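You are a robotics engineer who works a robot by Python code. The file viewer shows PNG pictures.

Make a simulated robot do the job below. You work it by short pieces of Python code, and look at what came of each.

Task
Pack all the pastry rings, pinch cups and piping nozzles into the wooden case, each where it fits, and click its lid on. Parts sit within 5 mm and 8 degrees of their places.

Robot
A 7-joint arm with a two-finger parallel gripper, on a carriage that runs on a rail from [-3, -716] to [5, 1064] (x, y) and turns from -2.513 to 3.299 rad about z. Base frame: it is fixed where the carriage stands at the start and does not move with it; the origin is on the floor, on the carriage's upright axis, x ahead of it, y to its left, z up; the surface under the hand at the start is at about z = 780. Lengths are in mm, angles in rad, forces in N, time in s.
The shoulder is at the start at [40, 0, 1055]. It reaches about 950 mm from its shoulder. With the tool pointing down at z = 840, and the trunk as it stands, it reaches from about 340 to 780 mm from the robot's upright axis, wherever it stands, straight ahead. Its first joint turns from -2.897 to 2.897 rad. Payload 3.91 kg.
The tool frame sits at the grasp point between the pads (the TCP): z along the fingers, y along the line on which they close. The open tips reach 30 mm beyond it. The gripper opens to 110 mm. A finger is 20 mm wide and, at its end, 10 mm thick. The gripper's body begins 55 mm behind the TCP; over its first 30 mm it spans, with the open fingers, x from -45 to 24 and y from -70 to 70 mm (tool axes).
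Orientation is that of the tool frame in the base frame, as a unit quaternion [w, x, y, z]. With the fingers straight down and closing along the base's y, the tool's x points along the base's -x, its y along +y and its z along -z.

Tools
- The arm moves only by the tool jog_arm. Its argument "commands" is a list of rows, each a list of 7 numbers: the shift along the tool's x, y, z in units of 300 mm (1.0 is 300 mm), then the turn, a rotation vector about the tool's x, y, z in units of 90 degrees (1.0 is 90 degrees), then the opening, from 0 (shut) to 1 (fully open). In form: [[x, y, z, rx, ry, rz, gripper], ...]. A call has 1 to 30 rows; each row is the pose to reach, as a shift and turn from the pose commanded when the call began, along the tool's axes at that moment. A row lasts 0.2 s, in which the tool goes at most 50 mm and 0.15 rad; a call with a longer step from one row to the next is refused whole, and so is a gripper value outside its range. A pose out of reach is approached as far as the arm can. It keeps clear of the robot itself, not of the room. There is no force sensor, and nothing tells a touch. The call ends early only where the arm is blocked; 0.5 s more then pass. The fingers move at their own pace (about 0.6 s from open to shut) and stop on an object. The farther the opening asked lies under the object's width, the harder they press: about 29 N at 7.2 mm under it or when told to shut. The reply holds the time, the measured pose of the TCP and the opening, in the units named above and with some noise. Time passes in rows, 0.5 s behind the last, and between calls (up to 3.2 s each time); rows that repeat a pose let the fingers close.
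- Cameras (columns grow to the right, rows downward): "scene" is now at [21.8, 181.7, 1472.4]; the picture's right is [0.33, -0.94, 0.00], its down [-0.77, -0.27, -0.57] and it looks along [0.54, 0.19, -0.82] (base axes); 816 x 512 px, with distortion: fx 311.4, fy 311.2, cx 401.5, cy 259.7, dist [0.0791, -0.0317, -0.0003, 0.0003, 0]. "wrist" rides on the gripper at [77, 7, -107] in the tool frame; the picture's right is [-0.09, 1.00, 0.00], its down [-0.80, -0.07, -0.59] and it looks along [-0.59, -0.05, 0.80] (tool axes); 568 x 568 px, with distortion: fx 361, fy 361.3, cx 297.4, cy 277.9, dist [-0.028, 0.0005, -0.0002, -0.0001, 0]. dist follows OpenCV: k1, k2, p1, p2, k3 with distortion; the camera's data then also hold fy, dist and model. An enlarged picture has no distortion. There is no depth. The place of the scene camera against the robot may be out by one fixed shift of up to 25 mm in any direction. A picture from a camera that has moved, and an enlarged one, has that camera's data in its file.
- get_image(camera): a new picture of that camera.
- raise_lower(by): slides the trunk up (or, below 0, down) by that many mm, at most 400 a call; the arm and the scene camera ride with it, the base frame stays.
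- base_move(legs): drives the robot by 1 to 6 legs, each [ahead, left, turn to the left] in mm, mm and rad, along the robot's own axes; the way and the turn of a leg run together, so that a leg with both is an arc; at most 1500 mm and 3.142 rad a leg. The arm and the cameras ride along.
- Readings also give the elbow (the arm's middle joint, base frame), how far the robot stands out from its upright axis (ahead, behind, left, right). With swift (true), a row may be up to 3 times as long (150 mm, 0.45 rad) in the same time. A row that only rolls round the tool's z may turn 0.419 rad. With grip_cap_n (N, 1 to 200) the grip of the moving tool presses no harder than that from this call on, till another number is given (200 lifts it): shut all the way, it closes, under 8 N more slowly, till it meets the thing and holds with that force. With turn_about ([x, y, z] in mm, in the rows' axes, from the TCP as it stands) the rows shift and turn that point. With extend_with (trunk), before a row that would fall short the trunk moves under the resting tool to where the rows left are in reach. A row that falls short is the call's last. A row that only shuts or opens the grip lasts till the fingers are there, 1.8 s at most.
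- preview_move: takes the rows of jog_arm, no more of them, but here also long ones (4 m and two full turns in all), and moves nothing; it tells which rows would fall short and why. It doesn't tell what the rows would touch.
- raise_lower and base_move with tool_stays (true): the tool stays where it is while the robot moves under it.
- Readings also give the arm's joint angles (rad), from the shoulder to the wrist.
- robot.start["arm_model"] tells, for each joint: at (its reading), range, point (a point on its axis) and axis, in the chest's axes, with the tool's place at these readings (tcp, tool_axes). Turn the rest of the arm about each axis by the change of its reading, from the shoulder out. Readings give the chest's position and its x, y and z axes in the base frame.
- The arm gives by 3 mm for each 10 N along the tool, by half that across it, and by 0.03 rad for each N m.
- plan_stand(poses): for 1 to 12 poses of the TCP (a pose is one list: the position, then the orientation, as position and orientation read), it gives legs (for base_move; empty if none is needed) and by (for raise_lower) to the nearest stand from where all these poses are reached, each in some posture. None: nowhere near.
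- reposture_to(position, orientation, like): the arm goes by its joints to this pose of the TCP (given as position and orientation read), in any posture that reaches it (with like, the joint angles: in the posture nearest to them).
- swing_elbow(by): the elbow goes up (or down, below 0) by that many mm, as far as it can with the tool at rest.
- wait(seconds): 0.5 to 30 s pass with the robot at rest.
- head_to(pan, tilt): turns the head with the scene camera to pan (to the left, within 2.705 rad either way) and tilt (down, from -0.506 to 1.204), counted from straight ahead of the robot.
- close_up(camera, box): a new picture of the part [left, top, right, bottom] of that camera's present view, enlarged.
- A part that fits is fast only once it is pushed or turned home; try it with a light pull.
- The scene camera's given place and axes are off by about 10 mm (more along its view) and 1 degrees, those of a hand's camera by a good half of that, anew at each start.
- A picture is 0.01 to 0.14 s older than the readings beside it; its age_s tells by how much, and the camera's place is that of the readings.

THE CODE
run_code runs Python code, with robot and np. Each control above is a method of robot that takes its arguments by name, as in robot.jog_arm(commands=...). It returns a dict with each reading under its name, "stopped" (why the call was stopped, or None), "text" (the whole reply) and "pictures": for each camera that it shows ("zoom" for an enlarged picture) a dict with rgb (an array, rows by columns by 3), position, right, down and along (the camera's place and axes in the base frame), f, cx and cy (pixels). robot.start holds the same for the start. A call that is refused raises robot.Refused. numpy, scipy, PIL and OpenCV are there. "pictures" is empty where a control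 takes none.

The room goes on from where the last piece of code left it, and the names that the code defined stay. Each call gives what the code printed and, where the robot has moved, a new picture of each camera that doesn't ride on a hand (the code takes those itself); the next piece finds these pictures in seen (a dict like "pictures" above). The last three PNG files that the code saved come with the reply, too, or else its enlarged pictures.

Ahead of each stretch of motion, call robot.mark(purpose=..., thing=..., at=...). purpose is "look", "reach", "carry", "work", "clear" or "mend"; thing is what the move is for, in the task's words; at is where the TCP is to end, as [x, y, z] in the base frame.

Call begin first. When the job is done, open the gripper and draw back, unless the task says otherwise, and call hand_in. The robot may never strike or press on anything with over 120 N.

Request:
begin()

```text
The code runs in /workdir/runs/start0.
time_s: 0.0
position: [348.9, 332.5, 1137.7]
orientation: [0.001, 0.001, 1.0, 0.0]
grip_width: 109.9
joint angles: [-0.276, 0.202, 0.634, 1.733, -0.126, 1.248, 0.941]
elbow: [134.0, 48.9, 1422.5]
trunk travel left (down, up): [-500.0, 90.0]
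robot x, y, heading: [1.6, -1.5, -0.002]
stands out: [402.0, 209.0, 1275.0, 926.0]
chest position: [-0.5, -0.1, 1055.4]
chest axes: [[1.0, 0.0, 0.0], [0.0, 1.0, 0.0], [0.0, 0.0, 1.0]]
head pan, tilt: [0.34, 0.965]
at 0 s; pictures: scene
```

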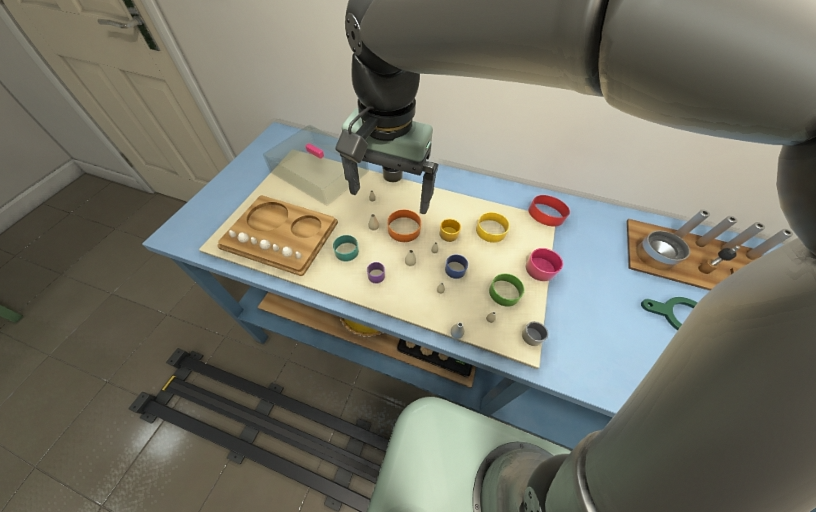

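```python
from PIL import Image
print(robot.start.keys())
for k,v in robot.start.items():
    if k!='pictures': print(k, v)
p=robot.start['pictures']['scene']
print({k:v for k,v in p.items() if k!='rgb'})
def save(p,name): Image.fromarray(np.asarray(p['rgb']).astype('uint8')).save(name)
z1=robot.close_up(camera='scene',box=[200,120,400,290]); save(z1['pictures']['zoom'],'z1.png')
z2=robot.close_up(camera='scene',box=[320,160,580,360]); save(z2['pictures']['zoom'],'z2.png')
w=robot.get_image(camera='wrist'); save(w['pictures']['wrist'],'w.png')
print(z1['text']); print({k:v for k,v in z1['pictures']['zoom'].items() if k!='rgb'}, z1['pictures']['zoom']['rgb'].shape)
print({k:v for k,v in w['pictures']['wrist'].items() if k!='rgb'})
```

```text
dict_keys(['stopped', 'text', 'time_s', 'position', 'orientation', 'grip_width', 'joint angles', 'elbow', 'trunk travel left (down, up)', 'robot x, y, heading', 'stands out', 'chest position', 'chest axes', 'head pan, tilt', 'pictures', 'arm_model'])
stopped None
text time_s: 0.0
position: [348.9, 332.5, 1137.7]
orientation: [0.001, 0.001, 1.0, 0.0]
grip_width: 109.9
joint angles: [-0.276, 0.202, 0.634, 1.733, -0.126, 1.248, 0.941]
elbow: [134.0, 48.9, 1422.5]
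trunk travel left (down, up): [-500.0, 90.0]
robot x, y, heading: [1.6, -1.5, -0.002]
stands out: [402.0, 209.0, 1275.0, 926.0]
chest position: [-0.5, -0.1, 1055.4]
chest axes: [[1.0, 0.0, 0.0], [0.0, 1.0, 0.0], [0.0, 0.0, 1.0]]
head pan, tilt: [0.34, 0.965]
time_s 0.0
position [348.9, 332.5, 1137.7]
orientation [0.001, 0.001, 1.0, 0.0]
grip_width 109.9
joint angles [-0.276, 0.202, 0.634, 1.733, -0.126, 1.248, 0.941]
elbow [134.0, 48.9, 1422.5]
trunk travel left (down, up) [-500.0, 90.0]
robot x, y, heading [1.6, -1.5, -0.002]
stands out [402.0, 209.0, 1275.0, 926.0]
chest position [-0.5, -0.1, 1055.4]
chest axes [[1.0, 0.0, 0.0], [0.0, 1.0, 0.0], [0.0, 0.0, 1.0]]
head pan, tilt [0.34, 0.965]
arm_model {'at': [-0.27629, 0.20246, 0.63408, 1.73259, -0.12619, 1.24721, 0.94108], 'range': [[-2.86234, 2.86234], [-1.46608, 2.05949], [-2.56563, 2.56563], [0.03491, 2.56563], [-2.86234, 2.86234], [-2.00713, 2.00713], [-3.00197, 3.00197]], 'point': [[40.0, 0.0, -160.0], [40.0, 0.0, 0.0], [62.1, 6.3, 111.7], [136.1, 50.5, 366.1], [211.3, 145.6, 365.1], [348.1, 333.2, 287.3], [348.1, 333.2, 217.3]], 'axis': [[0.0, 0.0, -1.0], [-0.2728, 0.9621, 0.0], [0.1935, 0.0549, 0.9796], [-0.778, 0.6168, 0.1191], [0.5587, 0.7661, -0.3176], [-0.808, 0.5892, -0.0003], [0.0004, 0.0002, -1.0]], 'slides': [False, False, False, False, False, False, False], 'tcp': [348.2, 333.2, 82.3], 'tool_axes': [[-1.0, 0.0003, -0.0004], [0.0003, 1.0, 0.0002], [0.0004, 0.0002, -1.0]]}
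{'position': array([  21.8,  181.7, 1472.4]), 'right': array([ 0.3343, -0.9425,  0.    ]), 'down': array([-0.7745, -0.2748, -0.5698]), 'along': array([ 0.537 ,  0.1905, -0.8218]), 'f': 311.4, 'cx': 401.5, 'cy': 259.7, 'fy': 311.2, 'dist': array([ 0.0791, -0.0317, -0.0003,  0.0003,  0.    ]), 'model': 'radial', 'age_s': 0.022}
3.04 times; it has an f, cx and cy of its own
{'position': array([  21.8,  181.7, 1472.4]), 'right': array([ 0.3343, -0.9425,  0.    ]), 'down': array([-0.7745, -0.2748, -0.5698]), 'along': array([ 0.537 ,  0.1905, -0.8218]), 'f': 945.1, 'cx': 708.1, 'cy': 418.0, 'age_s': 0.022} (510, 816, 3)
{'position': array([ 272.1,  339.7, 1243.5]), 'right': array([8.830e-02, 9.961e-01, 6.000e-04]), 'down': array([ 0.8003, -0.0713,  0.5952]), 'along': array([ 0.593 , -0.052 , -0.8036]), 'f': 361.0, 'cx': 297.4, 'cy': 277.9, 'fy': 361.3, 'dist': array([-0.028 ,  0.0005, -0.0002, -0.0001,  0.    ]), 'model': 'radial', 'age_s': 0.025}
at 0 s; pictures: z1.png, z2.png, w.png
```

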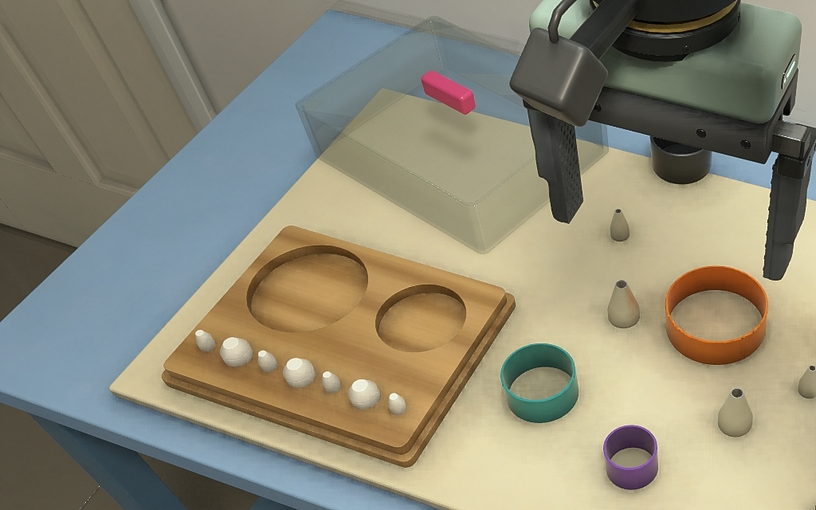

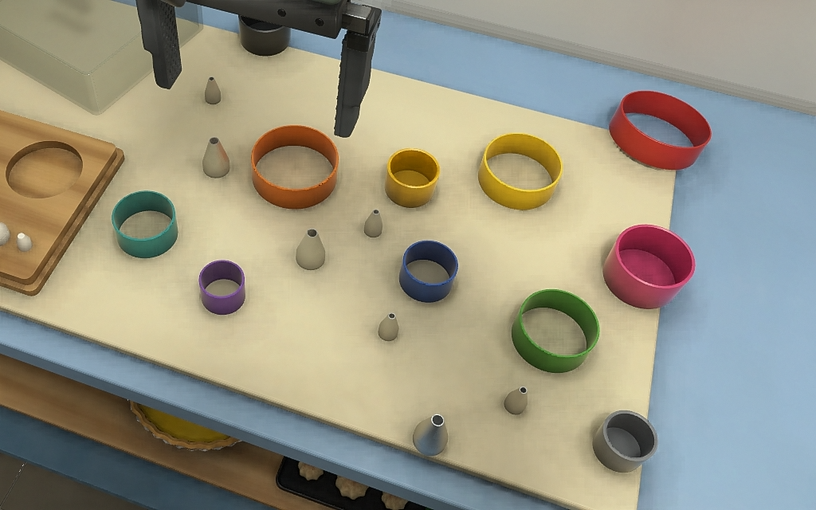

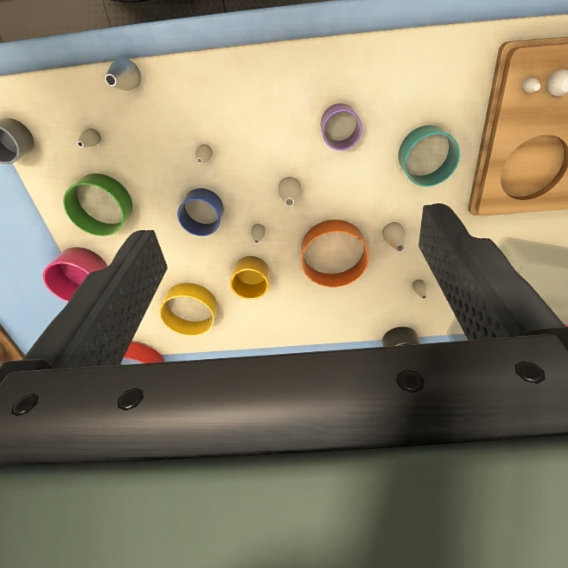

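```python
Z={}
def cu(cam,box,name):
    r=robot.close_up(camera=cam,box=box); p=r['pictures']['zoom']; save(p,name+'.png'); Z[name]=p
    print(name,r['text'],{k:v for k,v in p.items() if k in('f','cx','cy')},p['rgb'].shape); return p
cu('scene',[210,190,346,275],'a')
cu('scene',[250,120,386,205],'b')
cu('scene',[340,165,476,250],'c')
```

```text
a 6.03 times; it has an f, cx and cy of its own {'f': 1877.5, 'cx': 1138.1, 'cy': 417.6} (510, 816, 3)
b 6.07 times; it has an f, cx and cy of its own {'f': 1890.2, 'cx': 906.0, 'cy': 836.1} (510, 816, 3)
c 6.02 times; it has an f, cx and cy of its own {'f': 1875.7, 'cx': 369.2, 'cy': 567.5} (510, 816, 3)
at 0 s; pictures: a.png, b.png, c.png
```

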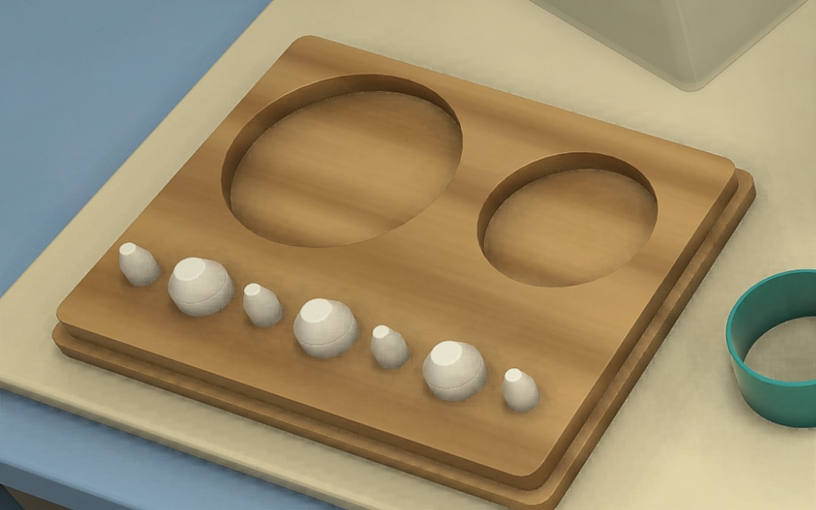

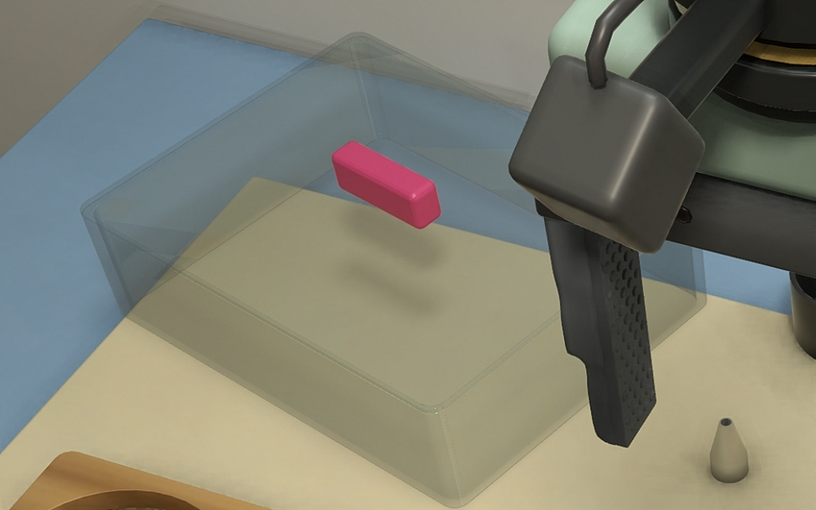

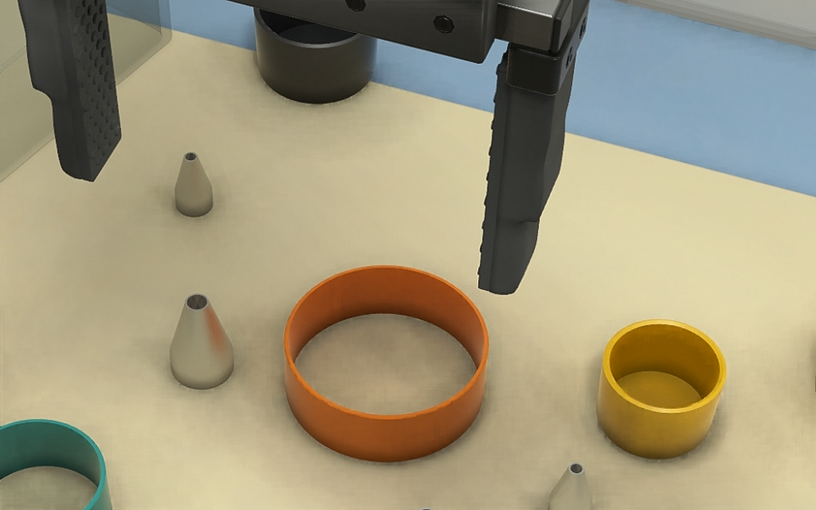

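```python
cu('scene',[450,185,586,270],'d')
cu('scene',[430,265,566,350],'e')
cu('scene',[325,225,461,310],'f')
```

```text
d 6.04 times; it has an f, cx and cy of its own {'f': 1879.3, 'cx': -281.4, 'cy': 448.0} (510, 816, 3)
e 6.04 times; it has an f, cx and cy of its own {'f': 1879.3, 'cx': -164.5, 'cy': -31.6} (510, 816, 3)
f 6.01 times; it has an f, cx and cy of its own {'f': 1870.3, 'cx': 458.5, 'cy': 208.2} (510, 816, 3)
at 0 s; pictures: d.png, e.png, f.png
```

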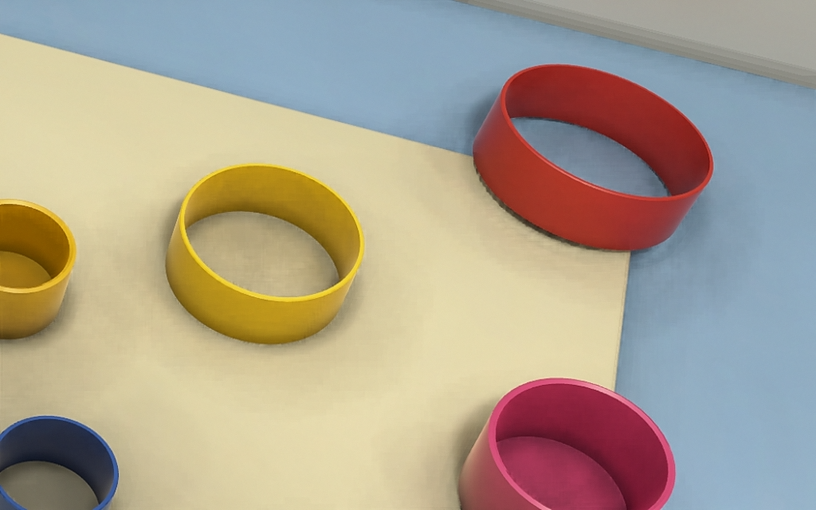

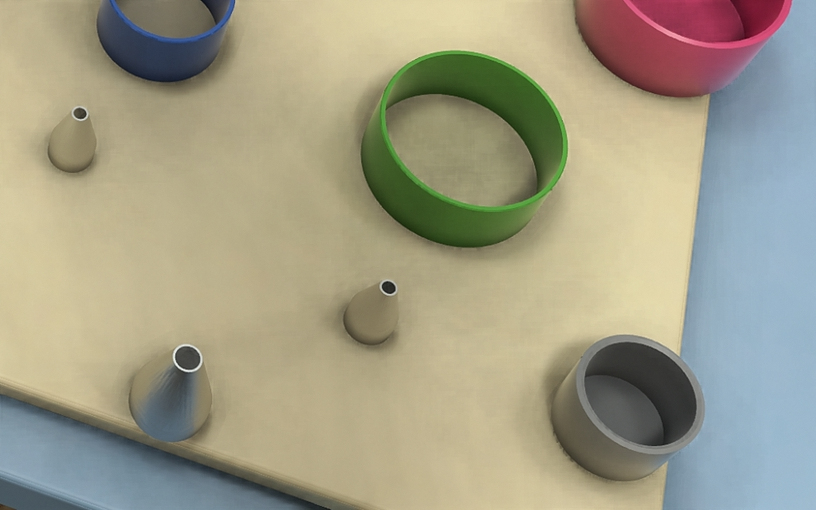

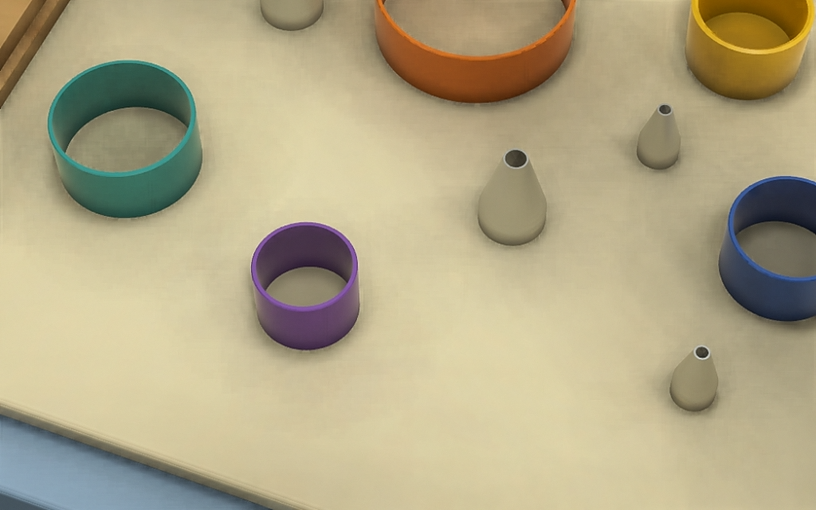

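```python
W0=w['pictures']['wrist']
cu('wrist',[0,40,284,324],'w0a')
cu('wrist',[230,70,514,354],'w0b')
cu('wrist',[380,20,568,250],'w0c')
```

```text
w0a 1.93 times; it has an f, cx and cy of its own {'f': 697.9, 'cx': 593.7, 'cy': 475.8} (568, 568, 3)
w0b 1.96 times; it has an f, cx and cy of its own {'f': 709.3, 'cx': 133.7, 'cy': 416.4} (568, 568, 3)
w0c 2.39 times; it has an f, cx and cy of its own {'f': 861.3, 'cx': -148.2, 'cy': 634.4} (568, 568, 3)
at 0 s; pictures: w0a.png, w0b.png, w0c.png
```

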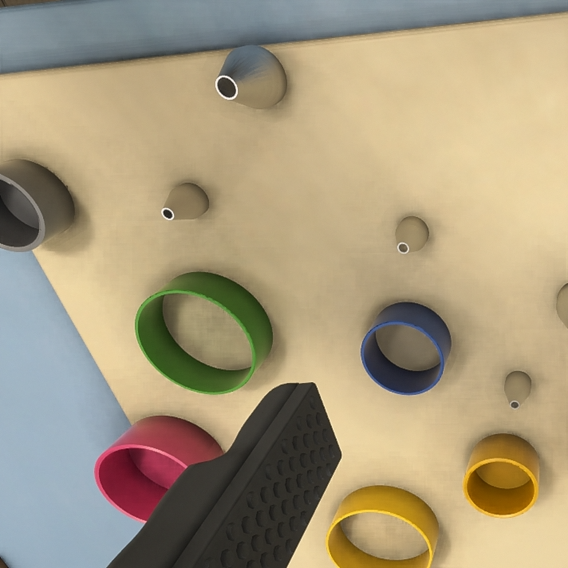

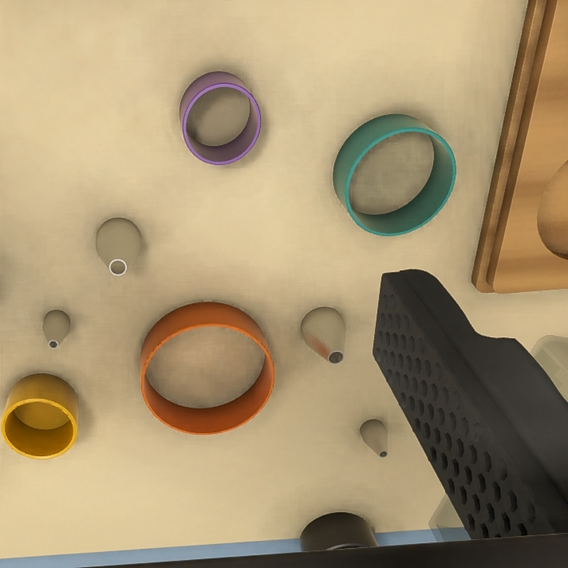

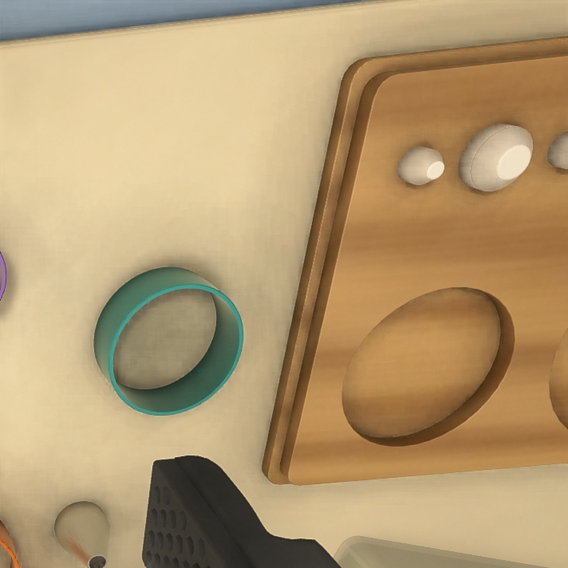

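```python
import cv2, scipy
from scipy.optimize import least_squares
from scipy.spatial.transform import Rotation as Rot
from scipy import ndimage as ndi
np.set_printoptions(precision=2,suppress=True,linewidth=160)
def camR(p): 
    M=np.array([p['right'],p['down'],p['along']]).T
    U,_,V=np.linalg.svd(M); return U@V
def proj(p,X):
    X=np.atleast_2d(np.asarray(X,float)); c=(X-p['position'])@camR(p)
    x=c[:,0]/c[:,2]; y=c[:,1]/c[:,2]
    if 'dist' in p:
        k1,k2,p1,p2,k3=p['dist']; r2=x*x+y*y; d=1+k1*r2+k2*r2**2+k3*r2**3
        x,y=x*d+2*p1*x*y+p2*(r2+2*x*x), y*d+p1*(r2+2*y*y)+2*p2*x*y
    return np.c_[p['f']*x+p['cx'],p.get('fy',p['f'])*y+p['cy']]
def ray(p,uv):
    uv=np.atleast_2d(np.asarray(uv,float))
    if 'dist' in p:
        K=np.array([[p['f'],0,p['cx']],[0,p['fy'],p['cy']],[0,0,1]])
        n=cv2.undistortPoints(uv.reshape(-1,1,2),K,np.array(p['dist'])).reshape(-1,2)
    else: n=(uv-[p['cx'],p['cy']])/p['f']
    d=np.c_[n,np.ones(len(n))]@camR(p).T
    return d/np.linalg.norm(d,axis=1)[:,None]
def onz(p,uv,z):
    d=ray(p,uv); t=(z-p['position'][2])/d[:,2]; r=p['position']+d*t[:,None]
    return r[0] if len(r)==1 else r
def tri(obs):
    A=np.zeros((3,3));b=np.zeros(3)
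    for p,uv in obs:
        d=ray(p,uv)[0]; M=np.eye(3)-np.outer(d,d); A+=M; b+=M@p['position']
    X=np.linalg.solve(A,b)
    return X,[np.linalg.norm(np.cross(X-p['position'],ray(p,uv)[0])) for p,uv in obs]
tips={'L1':[('c',(197,301)),('w0b',(336,357))],'L2':[('f',(515.5,158.5)),('w0b',(117.5,267))],'L3':[('e',(187.5,358)),('w0a',(226.5,87))],
'S1':[('c',(190.5,156)),('w0b',(383,454))],'S2':[('f',(665,109.5)),('w0b',(53,344))],'S3':[('f',(702,352)),('w0a',(403,248))],'S4':[('e',(388.5,287.5)),('w0a',(167.5,213.5))],
'peg7':[('a',(513,375)),('w0c',(435,169))],'peg6':[('a',(446,353)),('w0c',(515,162))]}
for k,o in tips.items():
    X,e=tri([(Z[n],uv) for n,uv in o]); print(k,X,np.array(e))
```

```text
L1 [509.14 436.96 882.1 ] [4.95 4.95]
L2 [450.39 312.47 858.45] [3.77 3.77]
L3 [308.02 154.84 855.74] [2.13 2.13]
S1 [601.48 479.76 868.29] [5.62 5.62]
S2 [510.28 263.81 838.57] [3.3 3.3]
S3 [397.66 217.16 843.58] [2.77 2.77]
S4 [366.46  90.81 841.56] [1.4 1.4]
peg7 [341.59 549.19 888.61] [0.82 0.82]
peg6 [341.95 578.35 888.57] [1.42 1.42]
at 0 s; pictures: none, as the robot has not moved
```

```python
def circ(c,r,n=120,a=None):
    a=np.linspace(0,2*np.pi,n,endpoint=False) if a is None else a
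    return np.c_[c[0]+r*np.cos(a),c[1]+r*np.sin(a),np.full(len(a),c[2])]
def fitc(P):
    A=np.c_[2*P[:,:2],np.ones(len(P))]; s=np.linalg.lstsq(A,(P[:,:2]**2).sum(1),rcond=None)[0]
    return s[:2],np.sqrt(s[2]+s[0]**2+s[1]**2)
def hfrom(p,c,r,zb,uvb):
    # height: bottom silhouette point uvb lies on the same cylinder
    best=None
    for z in np.arange(zb-80,zb+20,0.1):
        q=onz(p,uvb,z); e=abs(np.hypot(*(q[:2]-c))-r)
        if best is None or e<best[0]-1e-6 and np.dot(q[:2]-c,p['position'][:2]-c)>0: best=(e,z)
    return best[1]
man={'orange':('c',[(284.5,340),(385,265),(489,342),(387,419),(310,393),(460,290)],(385,461)),
'ycup':('c',[(602,362),(660,319.5),(726,370),(667,413)],(660,458)),
'yellow':('d',[(182,215),(258,164),(364,243),(288,301)],(275,343)),
'red':('d',[(501,100),(557,64),(714,166),(660,201)],(622,250)),
'green':('e',[(381,112),(456,50),(568,148),(492,211)],(468,247)),
'gcup':('e',[(576,380),(625,335),(705,408),(655,455)],(622,480)),
'teal':('f',[(48,124),(127,60),(197,110),(117,176)],(125,217)),
'purple':('f',[(251,268),(305,222),(358,265),(304,310)],(307,349))}
for k,(n,pts,b) in man.items():
    c,r=fitc(onz(Z[n],pts,815)); print(k,c,round(2*r,1),815-hfrom(Z[n],c,r,815,b))
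for k,pts in {'W1':[(221,190),(375,73),(463,140),(310,247),(270,103)],'W2':[(477,232),(580,152),(658,208),(555,287)]}.items():
    c,r=fitc(onz(Z['a'],pts,805)); print(k,c,2*r)
print(onz(Z['a'],[(300,32),(740,161),(535,482),(52,318)],805))
cu('scene',[600,180,816,340],'g')
```

```text
orange [575.65 369.66] 95.0 30.69999999998879
ycup [603.63 243.96] 56.8 32.79999999998927
yellow [652.43 133.47] 83.5 30.899999999988836
red [769.86  -7.09] 97.7 31.39999999998895
green [463.5   66.06] 74.1 31.699999999989018
gcup [370.85  -8.63] 46.3 26.799999999987904
teal [448.13 490.68] 65.2 30.99999999998886
purple [402.39 385.12] 44.4 31.299999999988927
W1 [473.77 746.13] 112.58892203107011
W2 [475.96 625.35] 83.04443758983734
[[539.63 813.92 805.  ]
 [534.93 565.56 805.  ]
 [341.52 565.48 805.  ]
 [346.14 814.26 805.  ]]
g 3.28 times; it has an f, cx and cy of its own {'f': 1021.3, 'cx': -551.2, 'cy': 253.9} (510, 816, 3)
at 0 s; pictures: g.png
```

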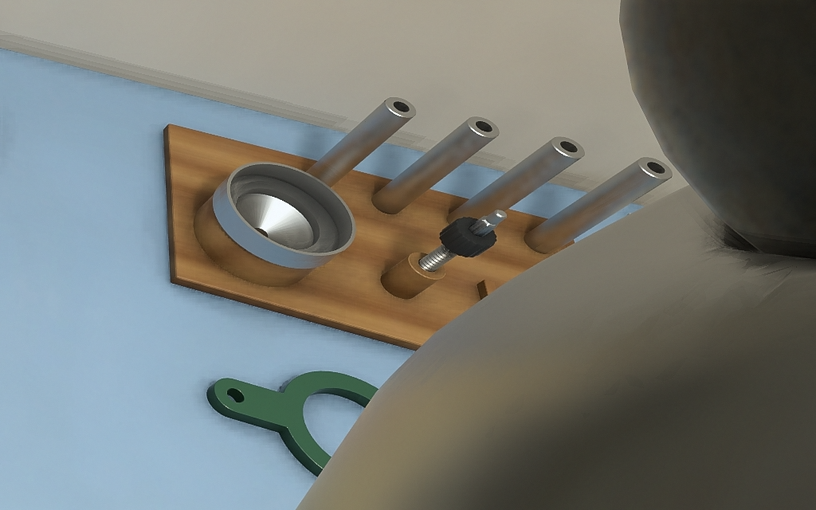

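```python
for i in range(4):
    r=robot.get_image(camera='wrist'); p=r['pictures']['wrist']; print(r['text'],list(r.keys()),p['position'],np.round(p['along'],4).tolist(),np.round(p['right'],4).tolist())
qd=[0,0,1,0]
poses=[[400,385,820]+qd,[475,745,830]+qd,[365,800,840]+qd,[750,0,810]+qd,[370,0,810]+qd,[330,155,810]+qd,[720,760,880]+qd,[720,460,810]+qd]
r=robot.plan_stand(poses=poses); print(r['text'])
import inspect
print([m for m in dir(robot) if not m.startswith('_')])
```

```text
taken ['stopped', 'text', 'taken', 'pictures'] [ 272.1  339.7 1243.5] [0.593, -0.052, -0.8036] [0.0883, 0.9961, 0.0006]
taken ['stopped', 'text', 'taken', 'pictures'] [ 272.1  339.7 1243.5] [0.593, -0.052, -0.8036] [0.0883, 0.9961, 0.0006]
taken ['stopped', 'text', 'taken', 'pictures'] [ 272.1  339.7 1243.5] [0.593, -0.052, -0.8036] [0.0883, 0.9961, 0.0006]
taken ['stopped', 'text', 'taken', 'pictures'] [ 272.1  339.7 1243.5] [0.593, -0.052, -0.8036] [0.0883, 0.9961, 0.0006]
legs: None
by: None
['Refused', 'start']
at 0 s; pictures: scene
```

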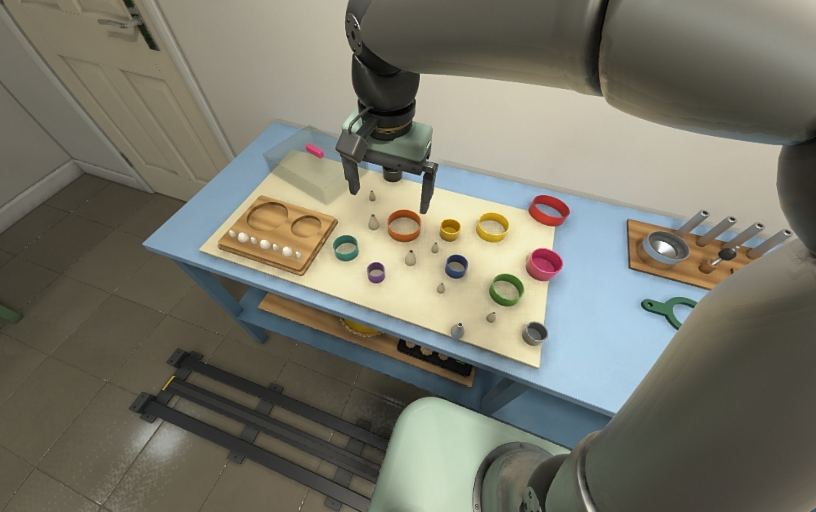

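```python
lib=r'''
import numpy as np, cv2
from scipy import ndimage as ndi
from scipy.optimize import least_squares
from PIL import Image
DEL={'scene':np.zeros(6),'wrist':np.zeros(6)}
def corr(p,d=None,extra=None):
    d=DEL[p['cam']] if d is None else d
    R=p['R0']; q=dict(p); pos=p['P0']+R@d[:3]; R2=R@Rot.from_rotvec(d[3:6]/1000).as_matrix()
    if extra is not None:
        E=Rot.from_rotvec(extra[3:6]/1000).as_matrix(); c=p['piv']; pos=c+E@(pos-c)+extra[:3]; R2=E@R2
    q['position']=pos; q['right'],q['down'],q['along']=R2.T; q['Rm']=R2
    return q
def camR(p):
    if 'Rm' in p: return p['Rm']
    M=np.array([p['right'],p['down'],p['along']]).T
    U,_,V=np.linalg.svd(M); return U@V
def tag(p,cam):
    p=dict(p); p['cam']=cam; p['R0']=camR(p); p['P0']=np.array(p['position'],float); p['shot']=STATE['shot']; p['piv']=np.array(STATE['pos'],float)
    p['q']=np.array(STATE['q']); p['gw']=STATE['gw']
    return p
def full(cam):
    return tag(robot.get_image(camera=cam)['pictures'][cam],cam)
SIZE={'scene':(816,512),'wrist':(568,568)}
def zoom(fp,X,margin=1.25,minw=None):
    cam=fp['cam']; uv=proj(corr(fp),X); W,H=SIZE[cam]
    lo,hi=uv.min(0),uv.max(0); c=(lo+hi)/2; s=max((hi-lo)[0]/W,(hi-lo)[1]/H)*margin; s=min(max(s,1/6),1)
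    w,h=W*s,H*s; l=np.clip(c[0]-w/2,0,W-w); t=np.clip(c[1]-h/2,0,H-h)
    box=[int(l),int(t),int(min(W,np.ceil(l+w))),int(min(H,np.ceil(t+h)))]
    return tag(robot.close_up(camera=cam,box=box)['pictures']['zoom'],cam)
def grads(p,s=1.0):
    k='g%.1f'%s
    if k not in p:
        im=np.sqrt(p['rgb'].astype(np.float32)/255)*255
        p[k]=(ndi.gaussian_filter(im,(s,s,0),order=(0,1,0)),ndi.gaussian_filter(im,(s,s,0),order=(1,0,0)))
    return p[k]
def gn(p,uv,n,s=1.0):
    gx,gy=grads(p,s); H,W=gx.shape[:2]; sh=uv.shape[:-1]
    u=uv[...,0].astype(np.float32).reshape(sh[0],-1); v=uv[...,1].astype(np.float32).reshape(sh[0],-1)
    a=cv2.remap(gx,u,v,cv2.INTER_LINEAR,borderValue=0).reshape(*sh,3); b=cv2.remap(gy,u,v,cv2.INTER_LINEAR,borderValue=0).reshape(*sh,3)
    return np.linalg.norm(a*n[...,0:1]+b*n[...,1:2],axis=-1)
# edges of a tube: id 0 top outer, 1 top inner, 2 bottom outer, 3 bottom inner
def tubeX(o,ids,a):
    r=np.where(ids%2==0,o['R'],o['R']-o['t']); z=np.where(ids<2,0,np.where(ids==2,-o['h'],-o['h']+o.get('b',0)))
    P=np.c_[r*np.cos(a),r*np.sin(a),z]
    if 'tx' in o: P=P@Rot.from_rotvec([o['tx']/1000,o['ty']/1000,0]).as_matrix().T
    return P+[o['x'],o['y'],o['z']]
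def tubevis(o,C,n=72,use=(0,1,2,3)):
    a=np.linspace(0,2*np.pi,n,endpoint=False); I=[];A=[]
    for i in use:
        X=tubeX(o,np.full(n,i),a); d=C-X; dd=d/np.linalg.norm(d,axis=1)[:,None]; f=np.cos(a)*dd[:,0]+np.sin(a)*dd[:,1]
        if i==0: m=(f<-0.02)|o.get('all',False)
        elif i==1: m=(f>0.02)|o.get('all',False)
        elif i==2: m=f>0.08
        else:
            Q=X+d*((o['z']-X[:,2])/d[:,2])[:,None]; m=(f<-0.08)&(np.hypot(Q[:,0]-o['x'],Q[:,1]-o['y'])<o['R']-o['t']-1.5)
        I+= [i]*m.sum(); A+=list(a[m])
    return np.array(I),np.array(A)
def imgn(q,fX,ids,a):
    u=proj(q,fX(ids,a)); t=proj(q,fX(ids,a+1e-3))-u; t/=np.linalg.norm(t,axis=1)[:,None]+1e-12
    return u,np.c_[t[:,1],-t[:,0]]
def search(p,u,n,w,thr=3,s=1.0):
    H,W=p['rgb'].shape[:2]
    ts=np.arange(-w,w+.01,0.25); G=gn(p,u[:,None]+n[:,None]*ts[None,:,None],np.repeat(n[:,None],len(ts),1),s)
    k=(G*np.exp(-0.5*(ts/w)**2)).argmax(1); ok=(k>0)&(k<len(ts)-1); i=np.arange(len(u))
    for _ in range(4):
        k=np.clip(k,1,len(ts)-2); k=k+(G[i,k+1]>G[i,k]).astype(int)-(G[i,k-1]>G[i,k]).astype(int)
    ok&=(k>0)&(k<len(ts)-1); k=np.clip(k,1,len(ts)-2)
    a,b,c=G[i,k-1],G[i,k],G[i,k+1]; off=np.clip(0.5*(a-c)/(a-2*b+c-1e-9),-1,1)
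    e=u+n*(ts[k]+off*.25)[:,None]; ok&=(b>thr)&(e[:,0]>3)&(e[:,1]>3)&(e[:,0]<W-4)&(e[:,1]<H-4)
    if 'mask' in p:
        ee=np.clip(np.round(e).astype(int),0,[W-1,H-1]); ok&=~p['mask'][ee[:,1],ee[:,0]]
    return e,ok
def fittube(p,o,free=('x','y','R','h','t'),rng=0,use=(0,1,2,3),wins=(1.5,1,.7,.5),dR=(0,)):
    q=corr(p); o=dict(o); C=q['position']; ppm=q['f']/((np.array([o['x'],o['y'],o['z']])-C)@camR(q)[:,2])
    if rng:
        best=(-1,); st=max(rng/25,0.4); g=np.arange(-rng,rng+.01,st); D=np.array(np.meshgrid(g,g)).reshape(2,-1).T
        for dr in dR:
            o2=dict(o,R=o['R']+dr); ids,a=tubevis(o2,C,48,use); fX=lambda i,a:tubeX(o2,i,a); u,n=imgn(q,fX,ids,a); X=fX(ids,a)
            U=proj(q,(X[None]+np.c_[D,np.zeros(len(D))][:,None]).reshape(-1,3)).reshape(len(D),-1,2)
            S=np.minimum(gn(p,U,np.repeat(n[None],len(D),0),2.0),12).mean(1); k=S.argmax()
            if S[k]>best[0]: best=(S[k],D[k],dr)
        o['x']+=best[1][0]; o['y']+=best[1][1]; o['R']+=best[2]
    for w in wins:
        ids,a=tubevis(o,C,120,use); u,n=imgn(q,lambda i,a:tubeX(o,i,a),ids,a); e,ok=search(p,u,n,max(w*ppm,1.5))
        ids,a,n,e=ids[ok],a[ok],n[ok],e[ok]; x0=np.array([o[k] for k in free],float)
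        f=lambda x:np.r_[((proj(q,tubeX({**o,**dict(zip(free,x))},ids,a))-e)*n).sum(1),(x-x0)*0.05]
        s=least_squares(f,x0,loss='cauchy',f_scale=max(0.3*w*ppm,0.5)); o.update(zip(free,s.x))
    res=s.fun[:len(e)]; k=np.abs(res)<1.5
    return o,dict(p=p,ids=ids[k],a=a[k],n=n[k],e=e[k],rms=np.sqrt(np.mean(res[k]**2)),frac=k.sum()/len(ok),ppm=ppm)
def draw(p,pts=(),edges=(),crop=None):
    im=np.ascontiguousarray(p['rgb']).astype('uint8').copy(); q=corr(p)
    for X in pts:
        for u in proj(q,X):
            if np.all(np.abs(u)<5000): cv2.circle(im,(int(round(u[0]*16)),int(round(u[1]*16))),10,(0,255,255),-1,cv2.LINE_AA,4)
    for E in edges:
        for u in E: cv2.circle(im,(int(round(u[0]*16)),int(round(u[1]*16))),14,(255,255,255),-1,cv2.LINE_AA,4)
    return im
def sheet(ims,name,cols=3,w=400):
    T=[]
    for im in ims:
        s=w/max(im.shape[:2]); t=cv2.resize(im,None,fx=s,fy=s,interpolation=cv2.INTER_AREA); T.append(t)
    h=max(t.shape[0] for t in T); S=np.zeros((h*((len(T)+cols-1)//cols),w*cols,3),'uint8')
    for i,t in enumerate(T): S[h*(i//cols):h*(i//cols)+t.shape[0],w*(i%cols):w*(i%cols)+t.shape[1]]=t[:,:w]
    Image.fromarray(S).save(name)
def show(im,name): Image.fromarray(im).save(name)
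def fmt(o): return ' '.join('%s=%.2f'%(k,v) for k,v in o.items() if isinstance(v,(float,int)))
def hull(o): 
    a=np.linspace(0,6.28,16); return np.r_[tubeX(o,np.zeros(16,int),a),tubeX(o,np.full(16,2),a)]
'''
exec(lib)
STATE=dict(shot=0,pos=robot.start['position'],q=robot.start['orientation'],gw=109.9)
S0=full('scene'); W0=full('wrist')
O={}
def T(x,y,D,h=31,t=1.8,z=815,**k): return dict(x=float(x),y=float(y),z=float(z),R=D/2,h=float(h),t=t,**k)
O['purple']=T(402,385,44.4);O['teal']=T(448,490.7,65.2);O['green']=T(463.5,66,74.1);O['yellow']=T(652.4,133.5,83.5);O['orange']=T(575.6,369.7,95);O['red']=T(770,-7,100)
c=onz(Z['a'],(0,0),815)
c=onz(S0,(456.5,263.5),815); O['blue']=T(c[0],c[1],54)
c=onz(S0,(546.5,260),820); O['pink']=T(c[0],c[1],76,h=38,t=3,z=820,b=3.)
O['ycup']=T(603.6,244,56.8,h=33,t=3,b=3.);O['gcup']=T(370.8,-8.6,46.3,h=27,t=3,b=3.)
OBS=[];ims=[]
for k,o in O.items():
    p=zoom(S0,hull(o)); o2,ob=fittube(p,o,free=('x','y','R','h','t')+(('b',) if 'b' in o else ()),rng=5,dR=(-2,-1,0,1,2)); ob['name']=k; OBS.append(ob); O[k]=o2
    print(k,fmt(o2),round(ob['rms'],2),round(ob['frac'],2)); ims.append(draw(p,edges=[ob['e']]))
sheet(ims,'s.png',cols=3,w=540)
```

```text
purple x=400.42 y=385.01 z=815.00 R=22.07 h=29.09 t=1.77 0.47 0.88
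teal x=447.82 y=491.43 z=815.00 R=32.50 h=31.73 t=2.03 0.45 1.0
green x=462.99 y=66.84 z=815.00 R=37.29 h=30.87 t=2.77 0.4 0.94
yellow x=650.77 y=134.59 z=815.00 R=42.22 h=29.19 t=2.84 0.62 0.87
orange x=575.32 y=370.09 z=815.00 R=47.67 h=30.84 t=2.77 0.55 0.93
red x=764.63 y=-2.03 z=815.00 R=48.83 h=28.75 t=4.38 0.67 0.18
blue x=488.96 y=197.59 z=815.00 R=27.26 h=31.13 t=2.59 0.45 1.0
pink x=566.22 y=-8.85 z=820.00 R=37.49 h=37.76 t=2.12 b=0.30 0.5 0.79
ycup x=603.58 y=244.14 z=815.00 R=25.50 h=37.69 t=0.17 b=4.36 0.47 0.94
gcup x=369.06 y=-6.67 z=815.00 R=22.44 h=26.52 t=2.09 b=-1.31 0.59 0.75
at 0 s; pictures: s.png
```

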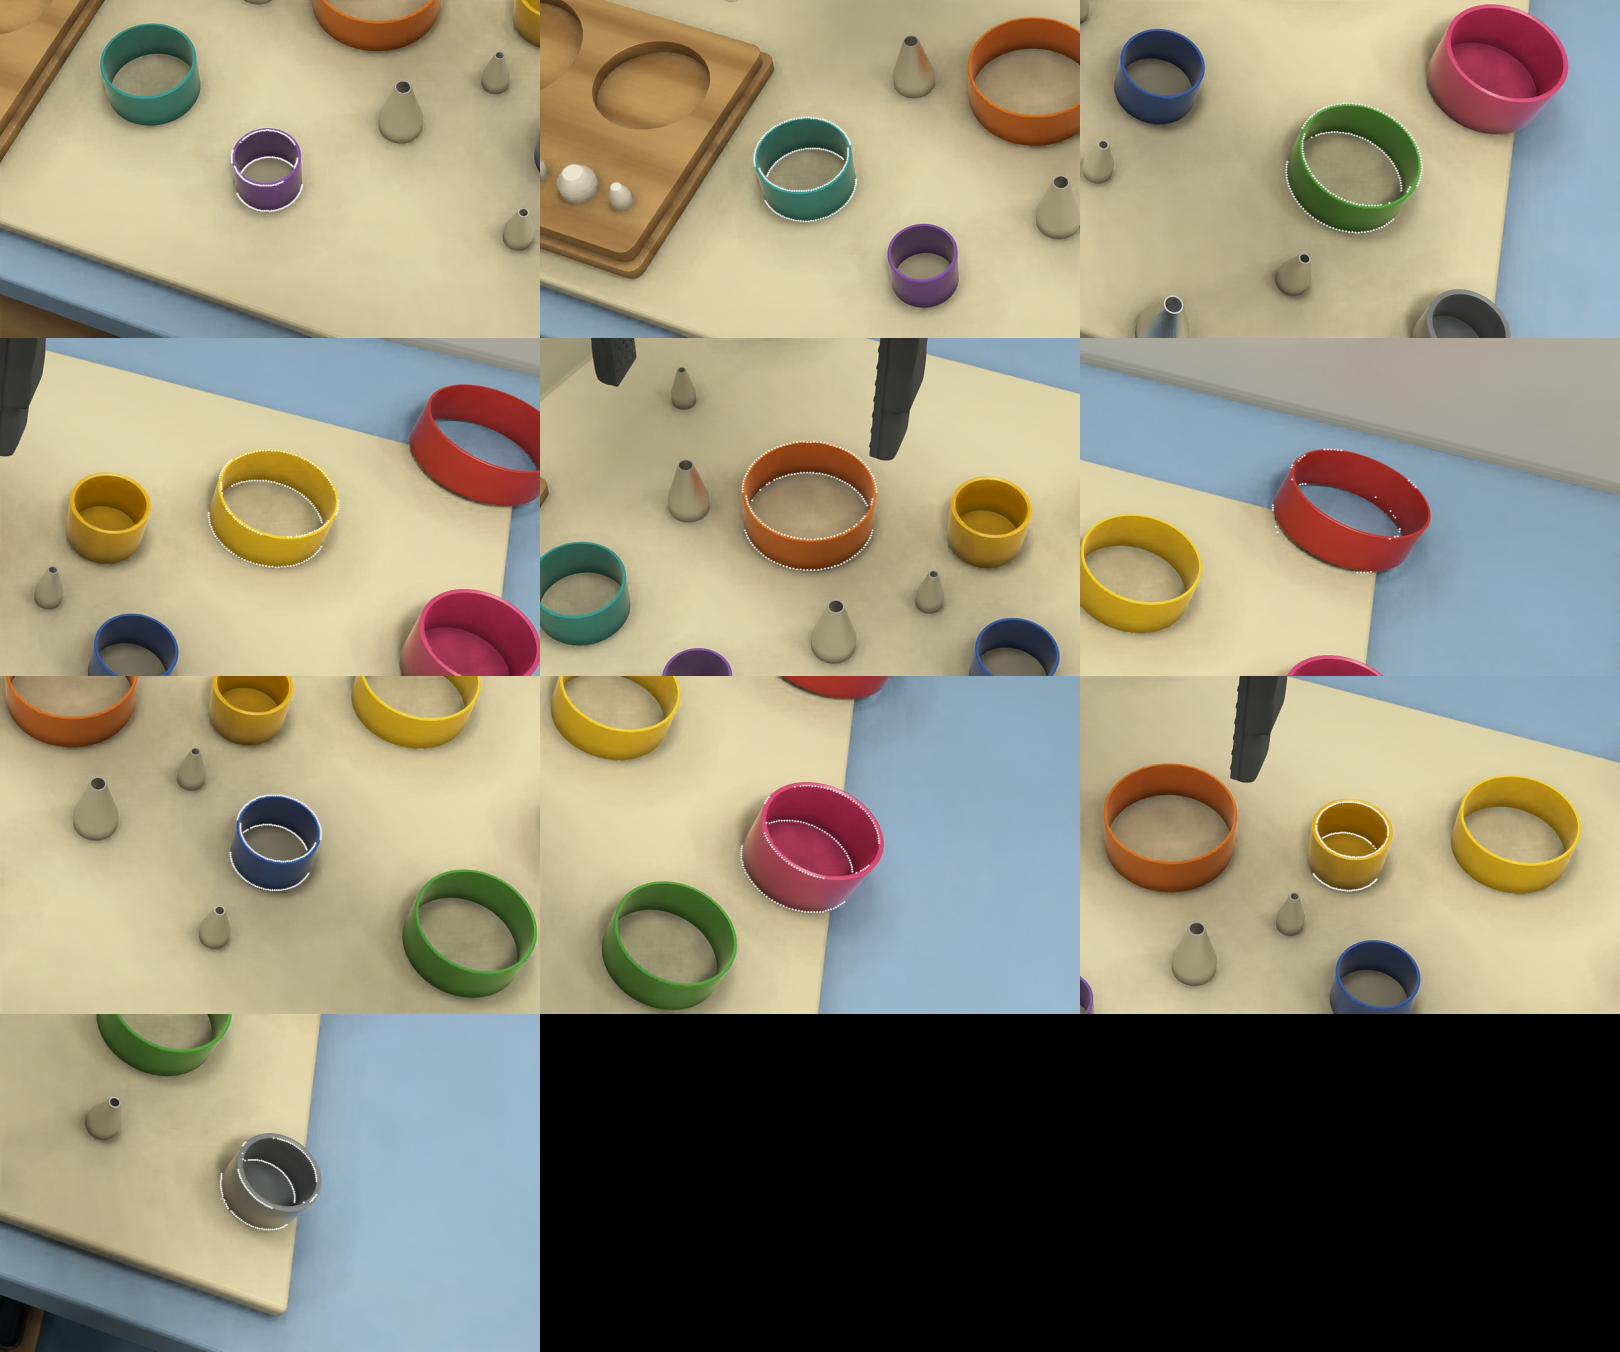

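```python
lib2=r'''
MODE={'lum':0.25}
def grads(p,s=1.0):
    k='g%.1f_%.2f'%(s,MODE['lum'])
    if k not in p:
        im=p['rgb'].astype(np.float32)+12; m=im.mean(2,keepdims=True)
        ch=(im/m-1)*110; L=np.sqrt(m/255)*255*1.73*MODE['lum']
        ch=ch+L/1.73
        p[k]=(ndi.gaussian_filter(ch,(s,s,0),order=(0,1,0)),ndi.gaussian_filter(ch,(s,s,0),order=(1,0,0)))
    return p[k]
def slim(p):
    for k in [k for k in p if k.startswith('g') and '_' in k and k[1].isdigit()]: del p[k]
'''
exec(lib2)
O['ycup']=T(603.6,244,56.8,h=33,t=3,b=3.);O['gcup']=T(370.8,-8.6,46.3,h=27,t=3,b=3.); O['red']=T(768,-7,102,tx=60.,ty=80.)
P0={ob['name']:ob['p'] for ob in OBS}
OBS=[];ims=[]
for k,o in O.items():
    p=P0[k]; o['t']=3. if 'b' in o else 2.
    MODE['lum']=0.6 if k=='gcup' else 0.2
    fr=('x','y','R','h')+(('b',) if 'b' in o else ())+(('tx','ty') if 'tx' in o else ())
    use=(0,2) if 'b' in o else (0,1,2,3)
    o2,ob=fittube(p,o,free=fr,rng=5,dR=(-1,0,1),use=use,wins=(3,2,1.5,1,.7)); 
    o2,ob=fittube(p,o2,free=fr+('t',),wins=(.8,.6)); 
    ob['name']=k; OBS.append(ob); O[k]=o2
    print(k,fmt(o2),round(ob['rms'],2),round(ob['frac'],2)); im=draw(p,edges=[ob['e']]); c=ob['e'].mean(0).astype(int); ims.append(im[max(0,c[1]-140):c[1]+140,max(0,c[0]-140):c[0]+140])
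sheet(ims,'s.png',cols=4,w=380)
```

```text
purple x=402.15 y=385.51 z=815.00 R=22.26 h=31.39 t=2.22 0.39 1.0
teal x=447.87 y=491.48 z=815.00 R=32.41 h=31.66 t=1.93 0.44 1.0
green x=463.00 y=66.81 z=815.00 R=37.19 h=30.90 t=2.62 0.44 0.94
yellow x=651.88 y=134.35 z=815.00 R=42.33 h=30.12 t=3.24 0.47 0.93
orange x=575.47 y=370.13 z=815.00 R=47.61 h=30.99 t=2.62 0.54 0.94
red x=770.61 y=-6.69 z=815.00 R=51.52 h=31.18 t=2.22 tx=91.39 ty=172.72 0.34 0.99
blue x=489.05 y=197.60 z=815.00 R=27.16 h=31.13 t=2.41 0.45 1.0
pink x=568.44 y=-10.21 z=820.00 R=38.34 h=39.60 t=2.96 b=-0.44 0.46 0.92
ycup x=604.82 y=244.68 z=815.00 R=27.54 h=36.01 t=2.45 b=1.44 0.38 0.78
gcup x=371.04 y=-8.22 z=815.00 R=20.19 h=35.53 t=2.39 b=3.00 0.45 0.46
at 0 s; pictures: s.png
```

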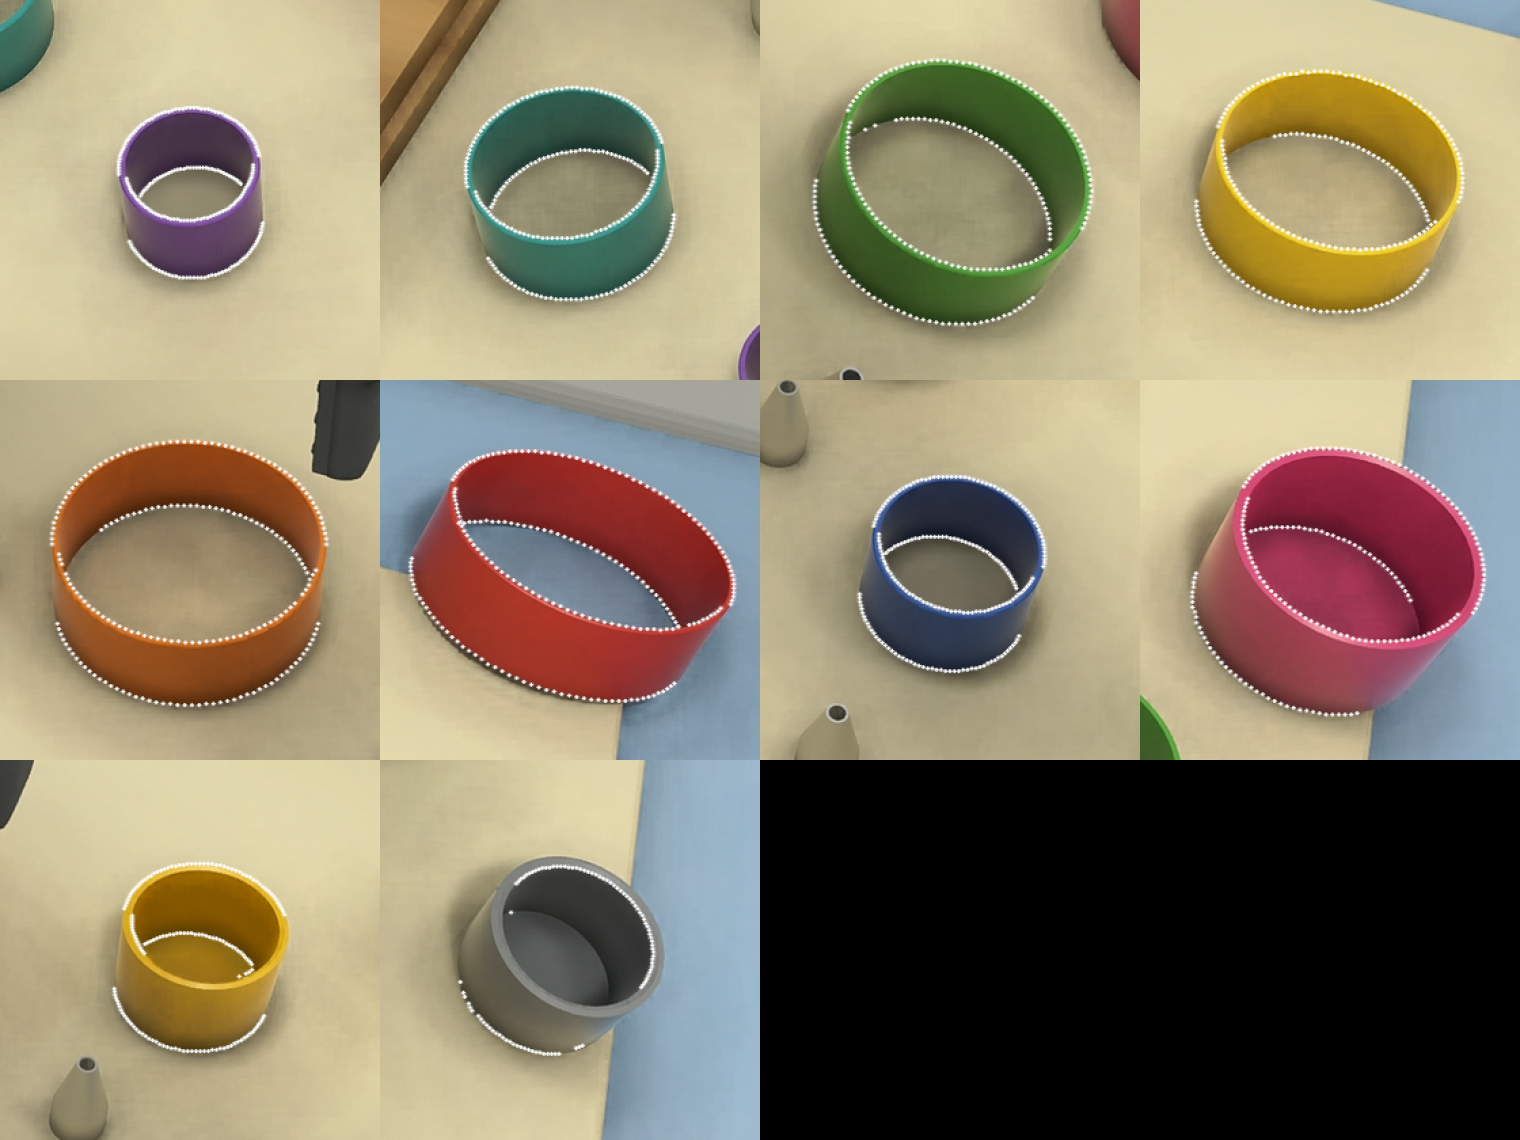

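```python
MODE['lum']=0.2
OBS=[ob for ob in OBS if ob['name'] not in('gcup','ycup','pink')]
guess={'purple':(343,128),'teal':(433,158),'green':(94,212),'blue':(200,214),'orange':(334,260),'yellow':(188,315)}
ims=[]
for k,uv in guess.items():
    c=onz(W0,uv,815); o=dict(O[k],x=c[0],y=c[1]); p=zoom(W0,hull(o),1.4)
    o2,ob=fittube(p,o,free=('x','y','R','h'),rng=8,dR=(-2,-1,0,1,2),wins=(3,2,1.5,1,.7)); o2,ob=fittube(p,o2,wins=(.6,.5))
    ob['name']=k; OBS.append(ob); print(k,fmt(o2),round(ob['rms'],2),round(ob['frac'],2),round(ob['ppm'],2)); ims.append(draw(p,edges=[ob['e']]))
sheet(ims,'s.png',cols=3,w=400)
```

```text
purple x=384.62 y=380.79 z=815.00 R=22.63 h=31.84 t=2.21 0.43 0.95 5.17
teal x=428.32 y=487.69 z=815.00 R=32.81 h=31.71 t=2.28 0.5 0.98 4.91
green x=455.62 y=55.97 z=815.00 R=38.26 h=32.04 t=2.07 0.24 1.0 4.41
blue x=478.55 y=190.98 z=815.00 R=27.81 h=31.70 t=2.11 0.3 1.0 4.46
orange x=562.19 y=367.85 z=815.00 R=48.40 h=31.83 t=2.23 0.49 0.99 4.14
yellow x=649.19 y=127.84 z=815.00 R=43.44 h=32.24 t=2.07 0.35 0.97 3.65
at 0 s; pictures: s.png
```

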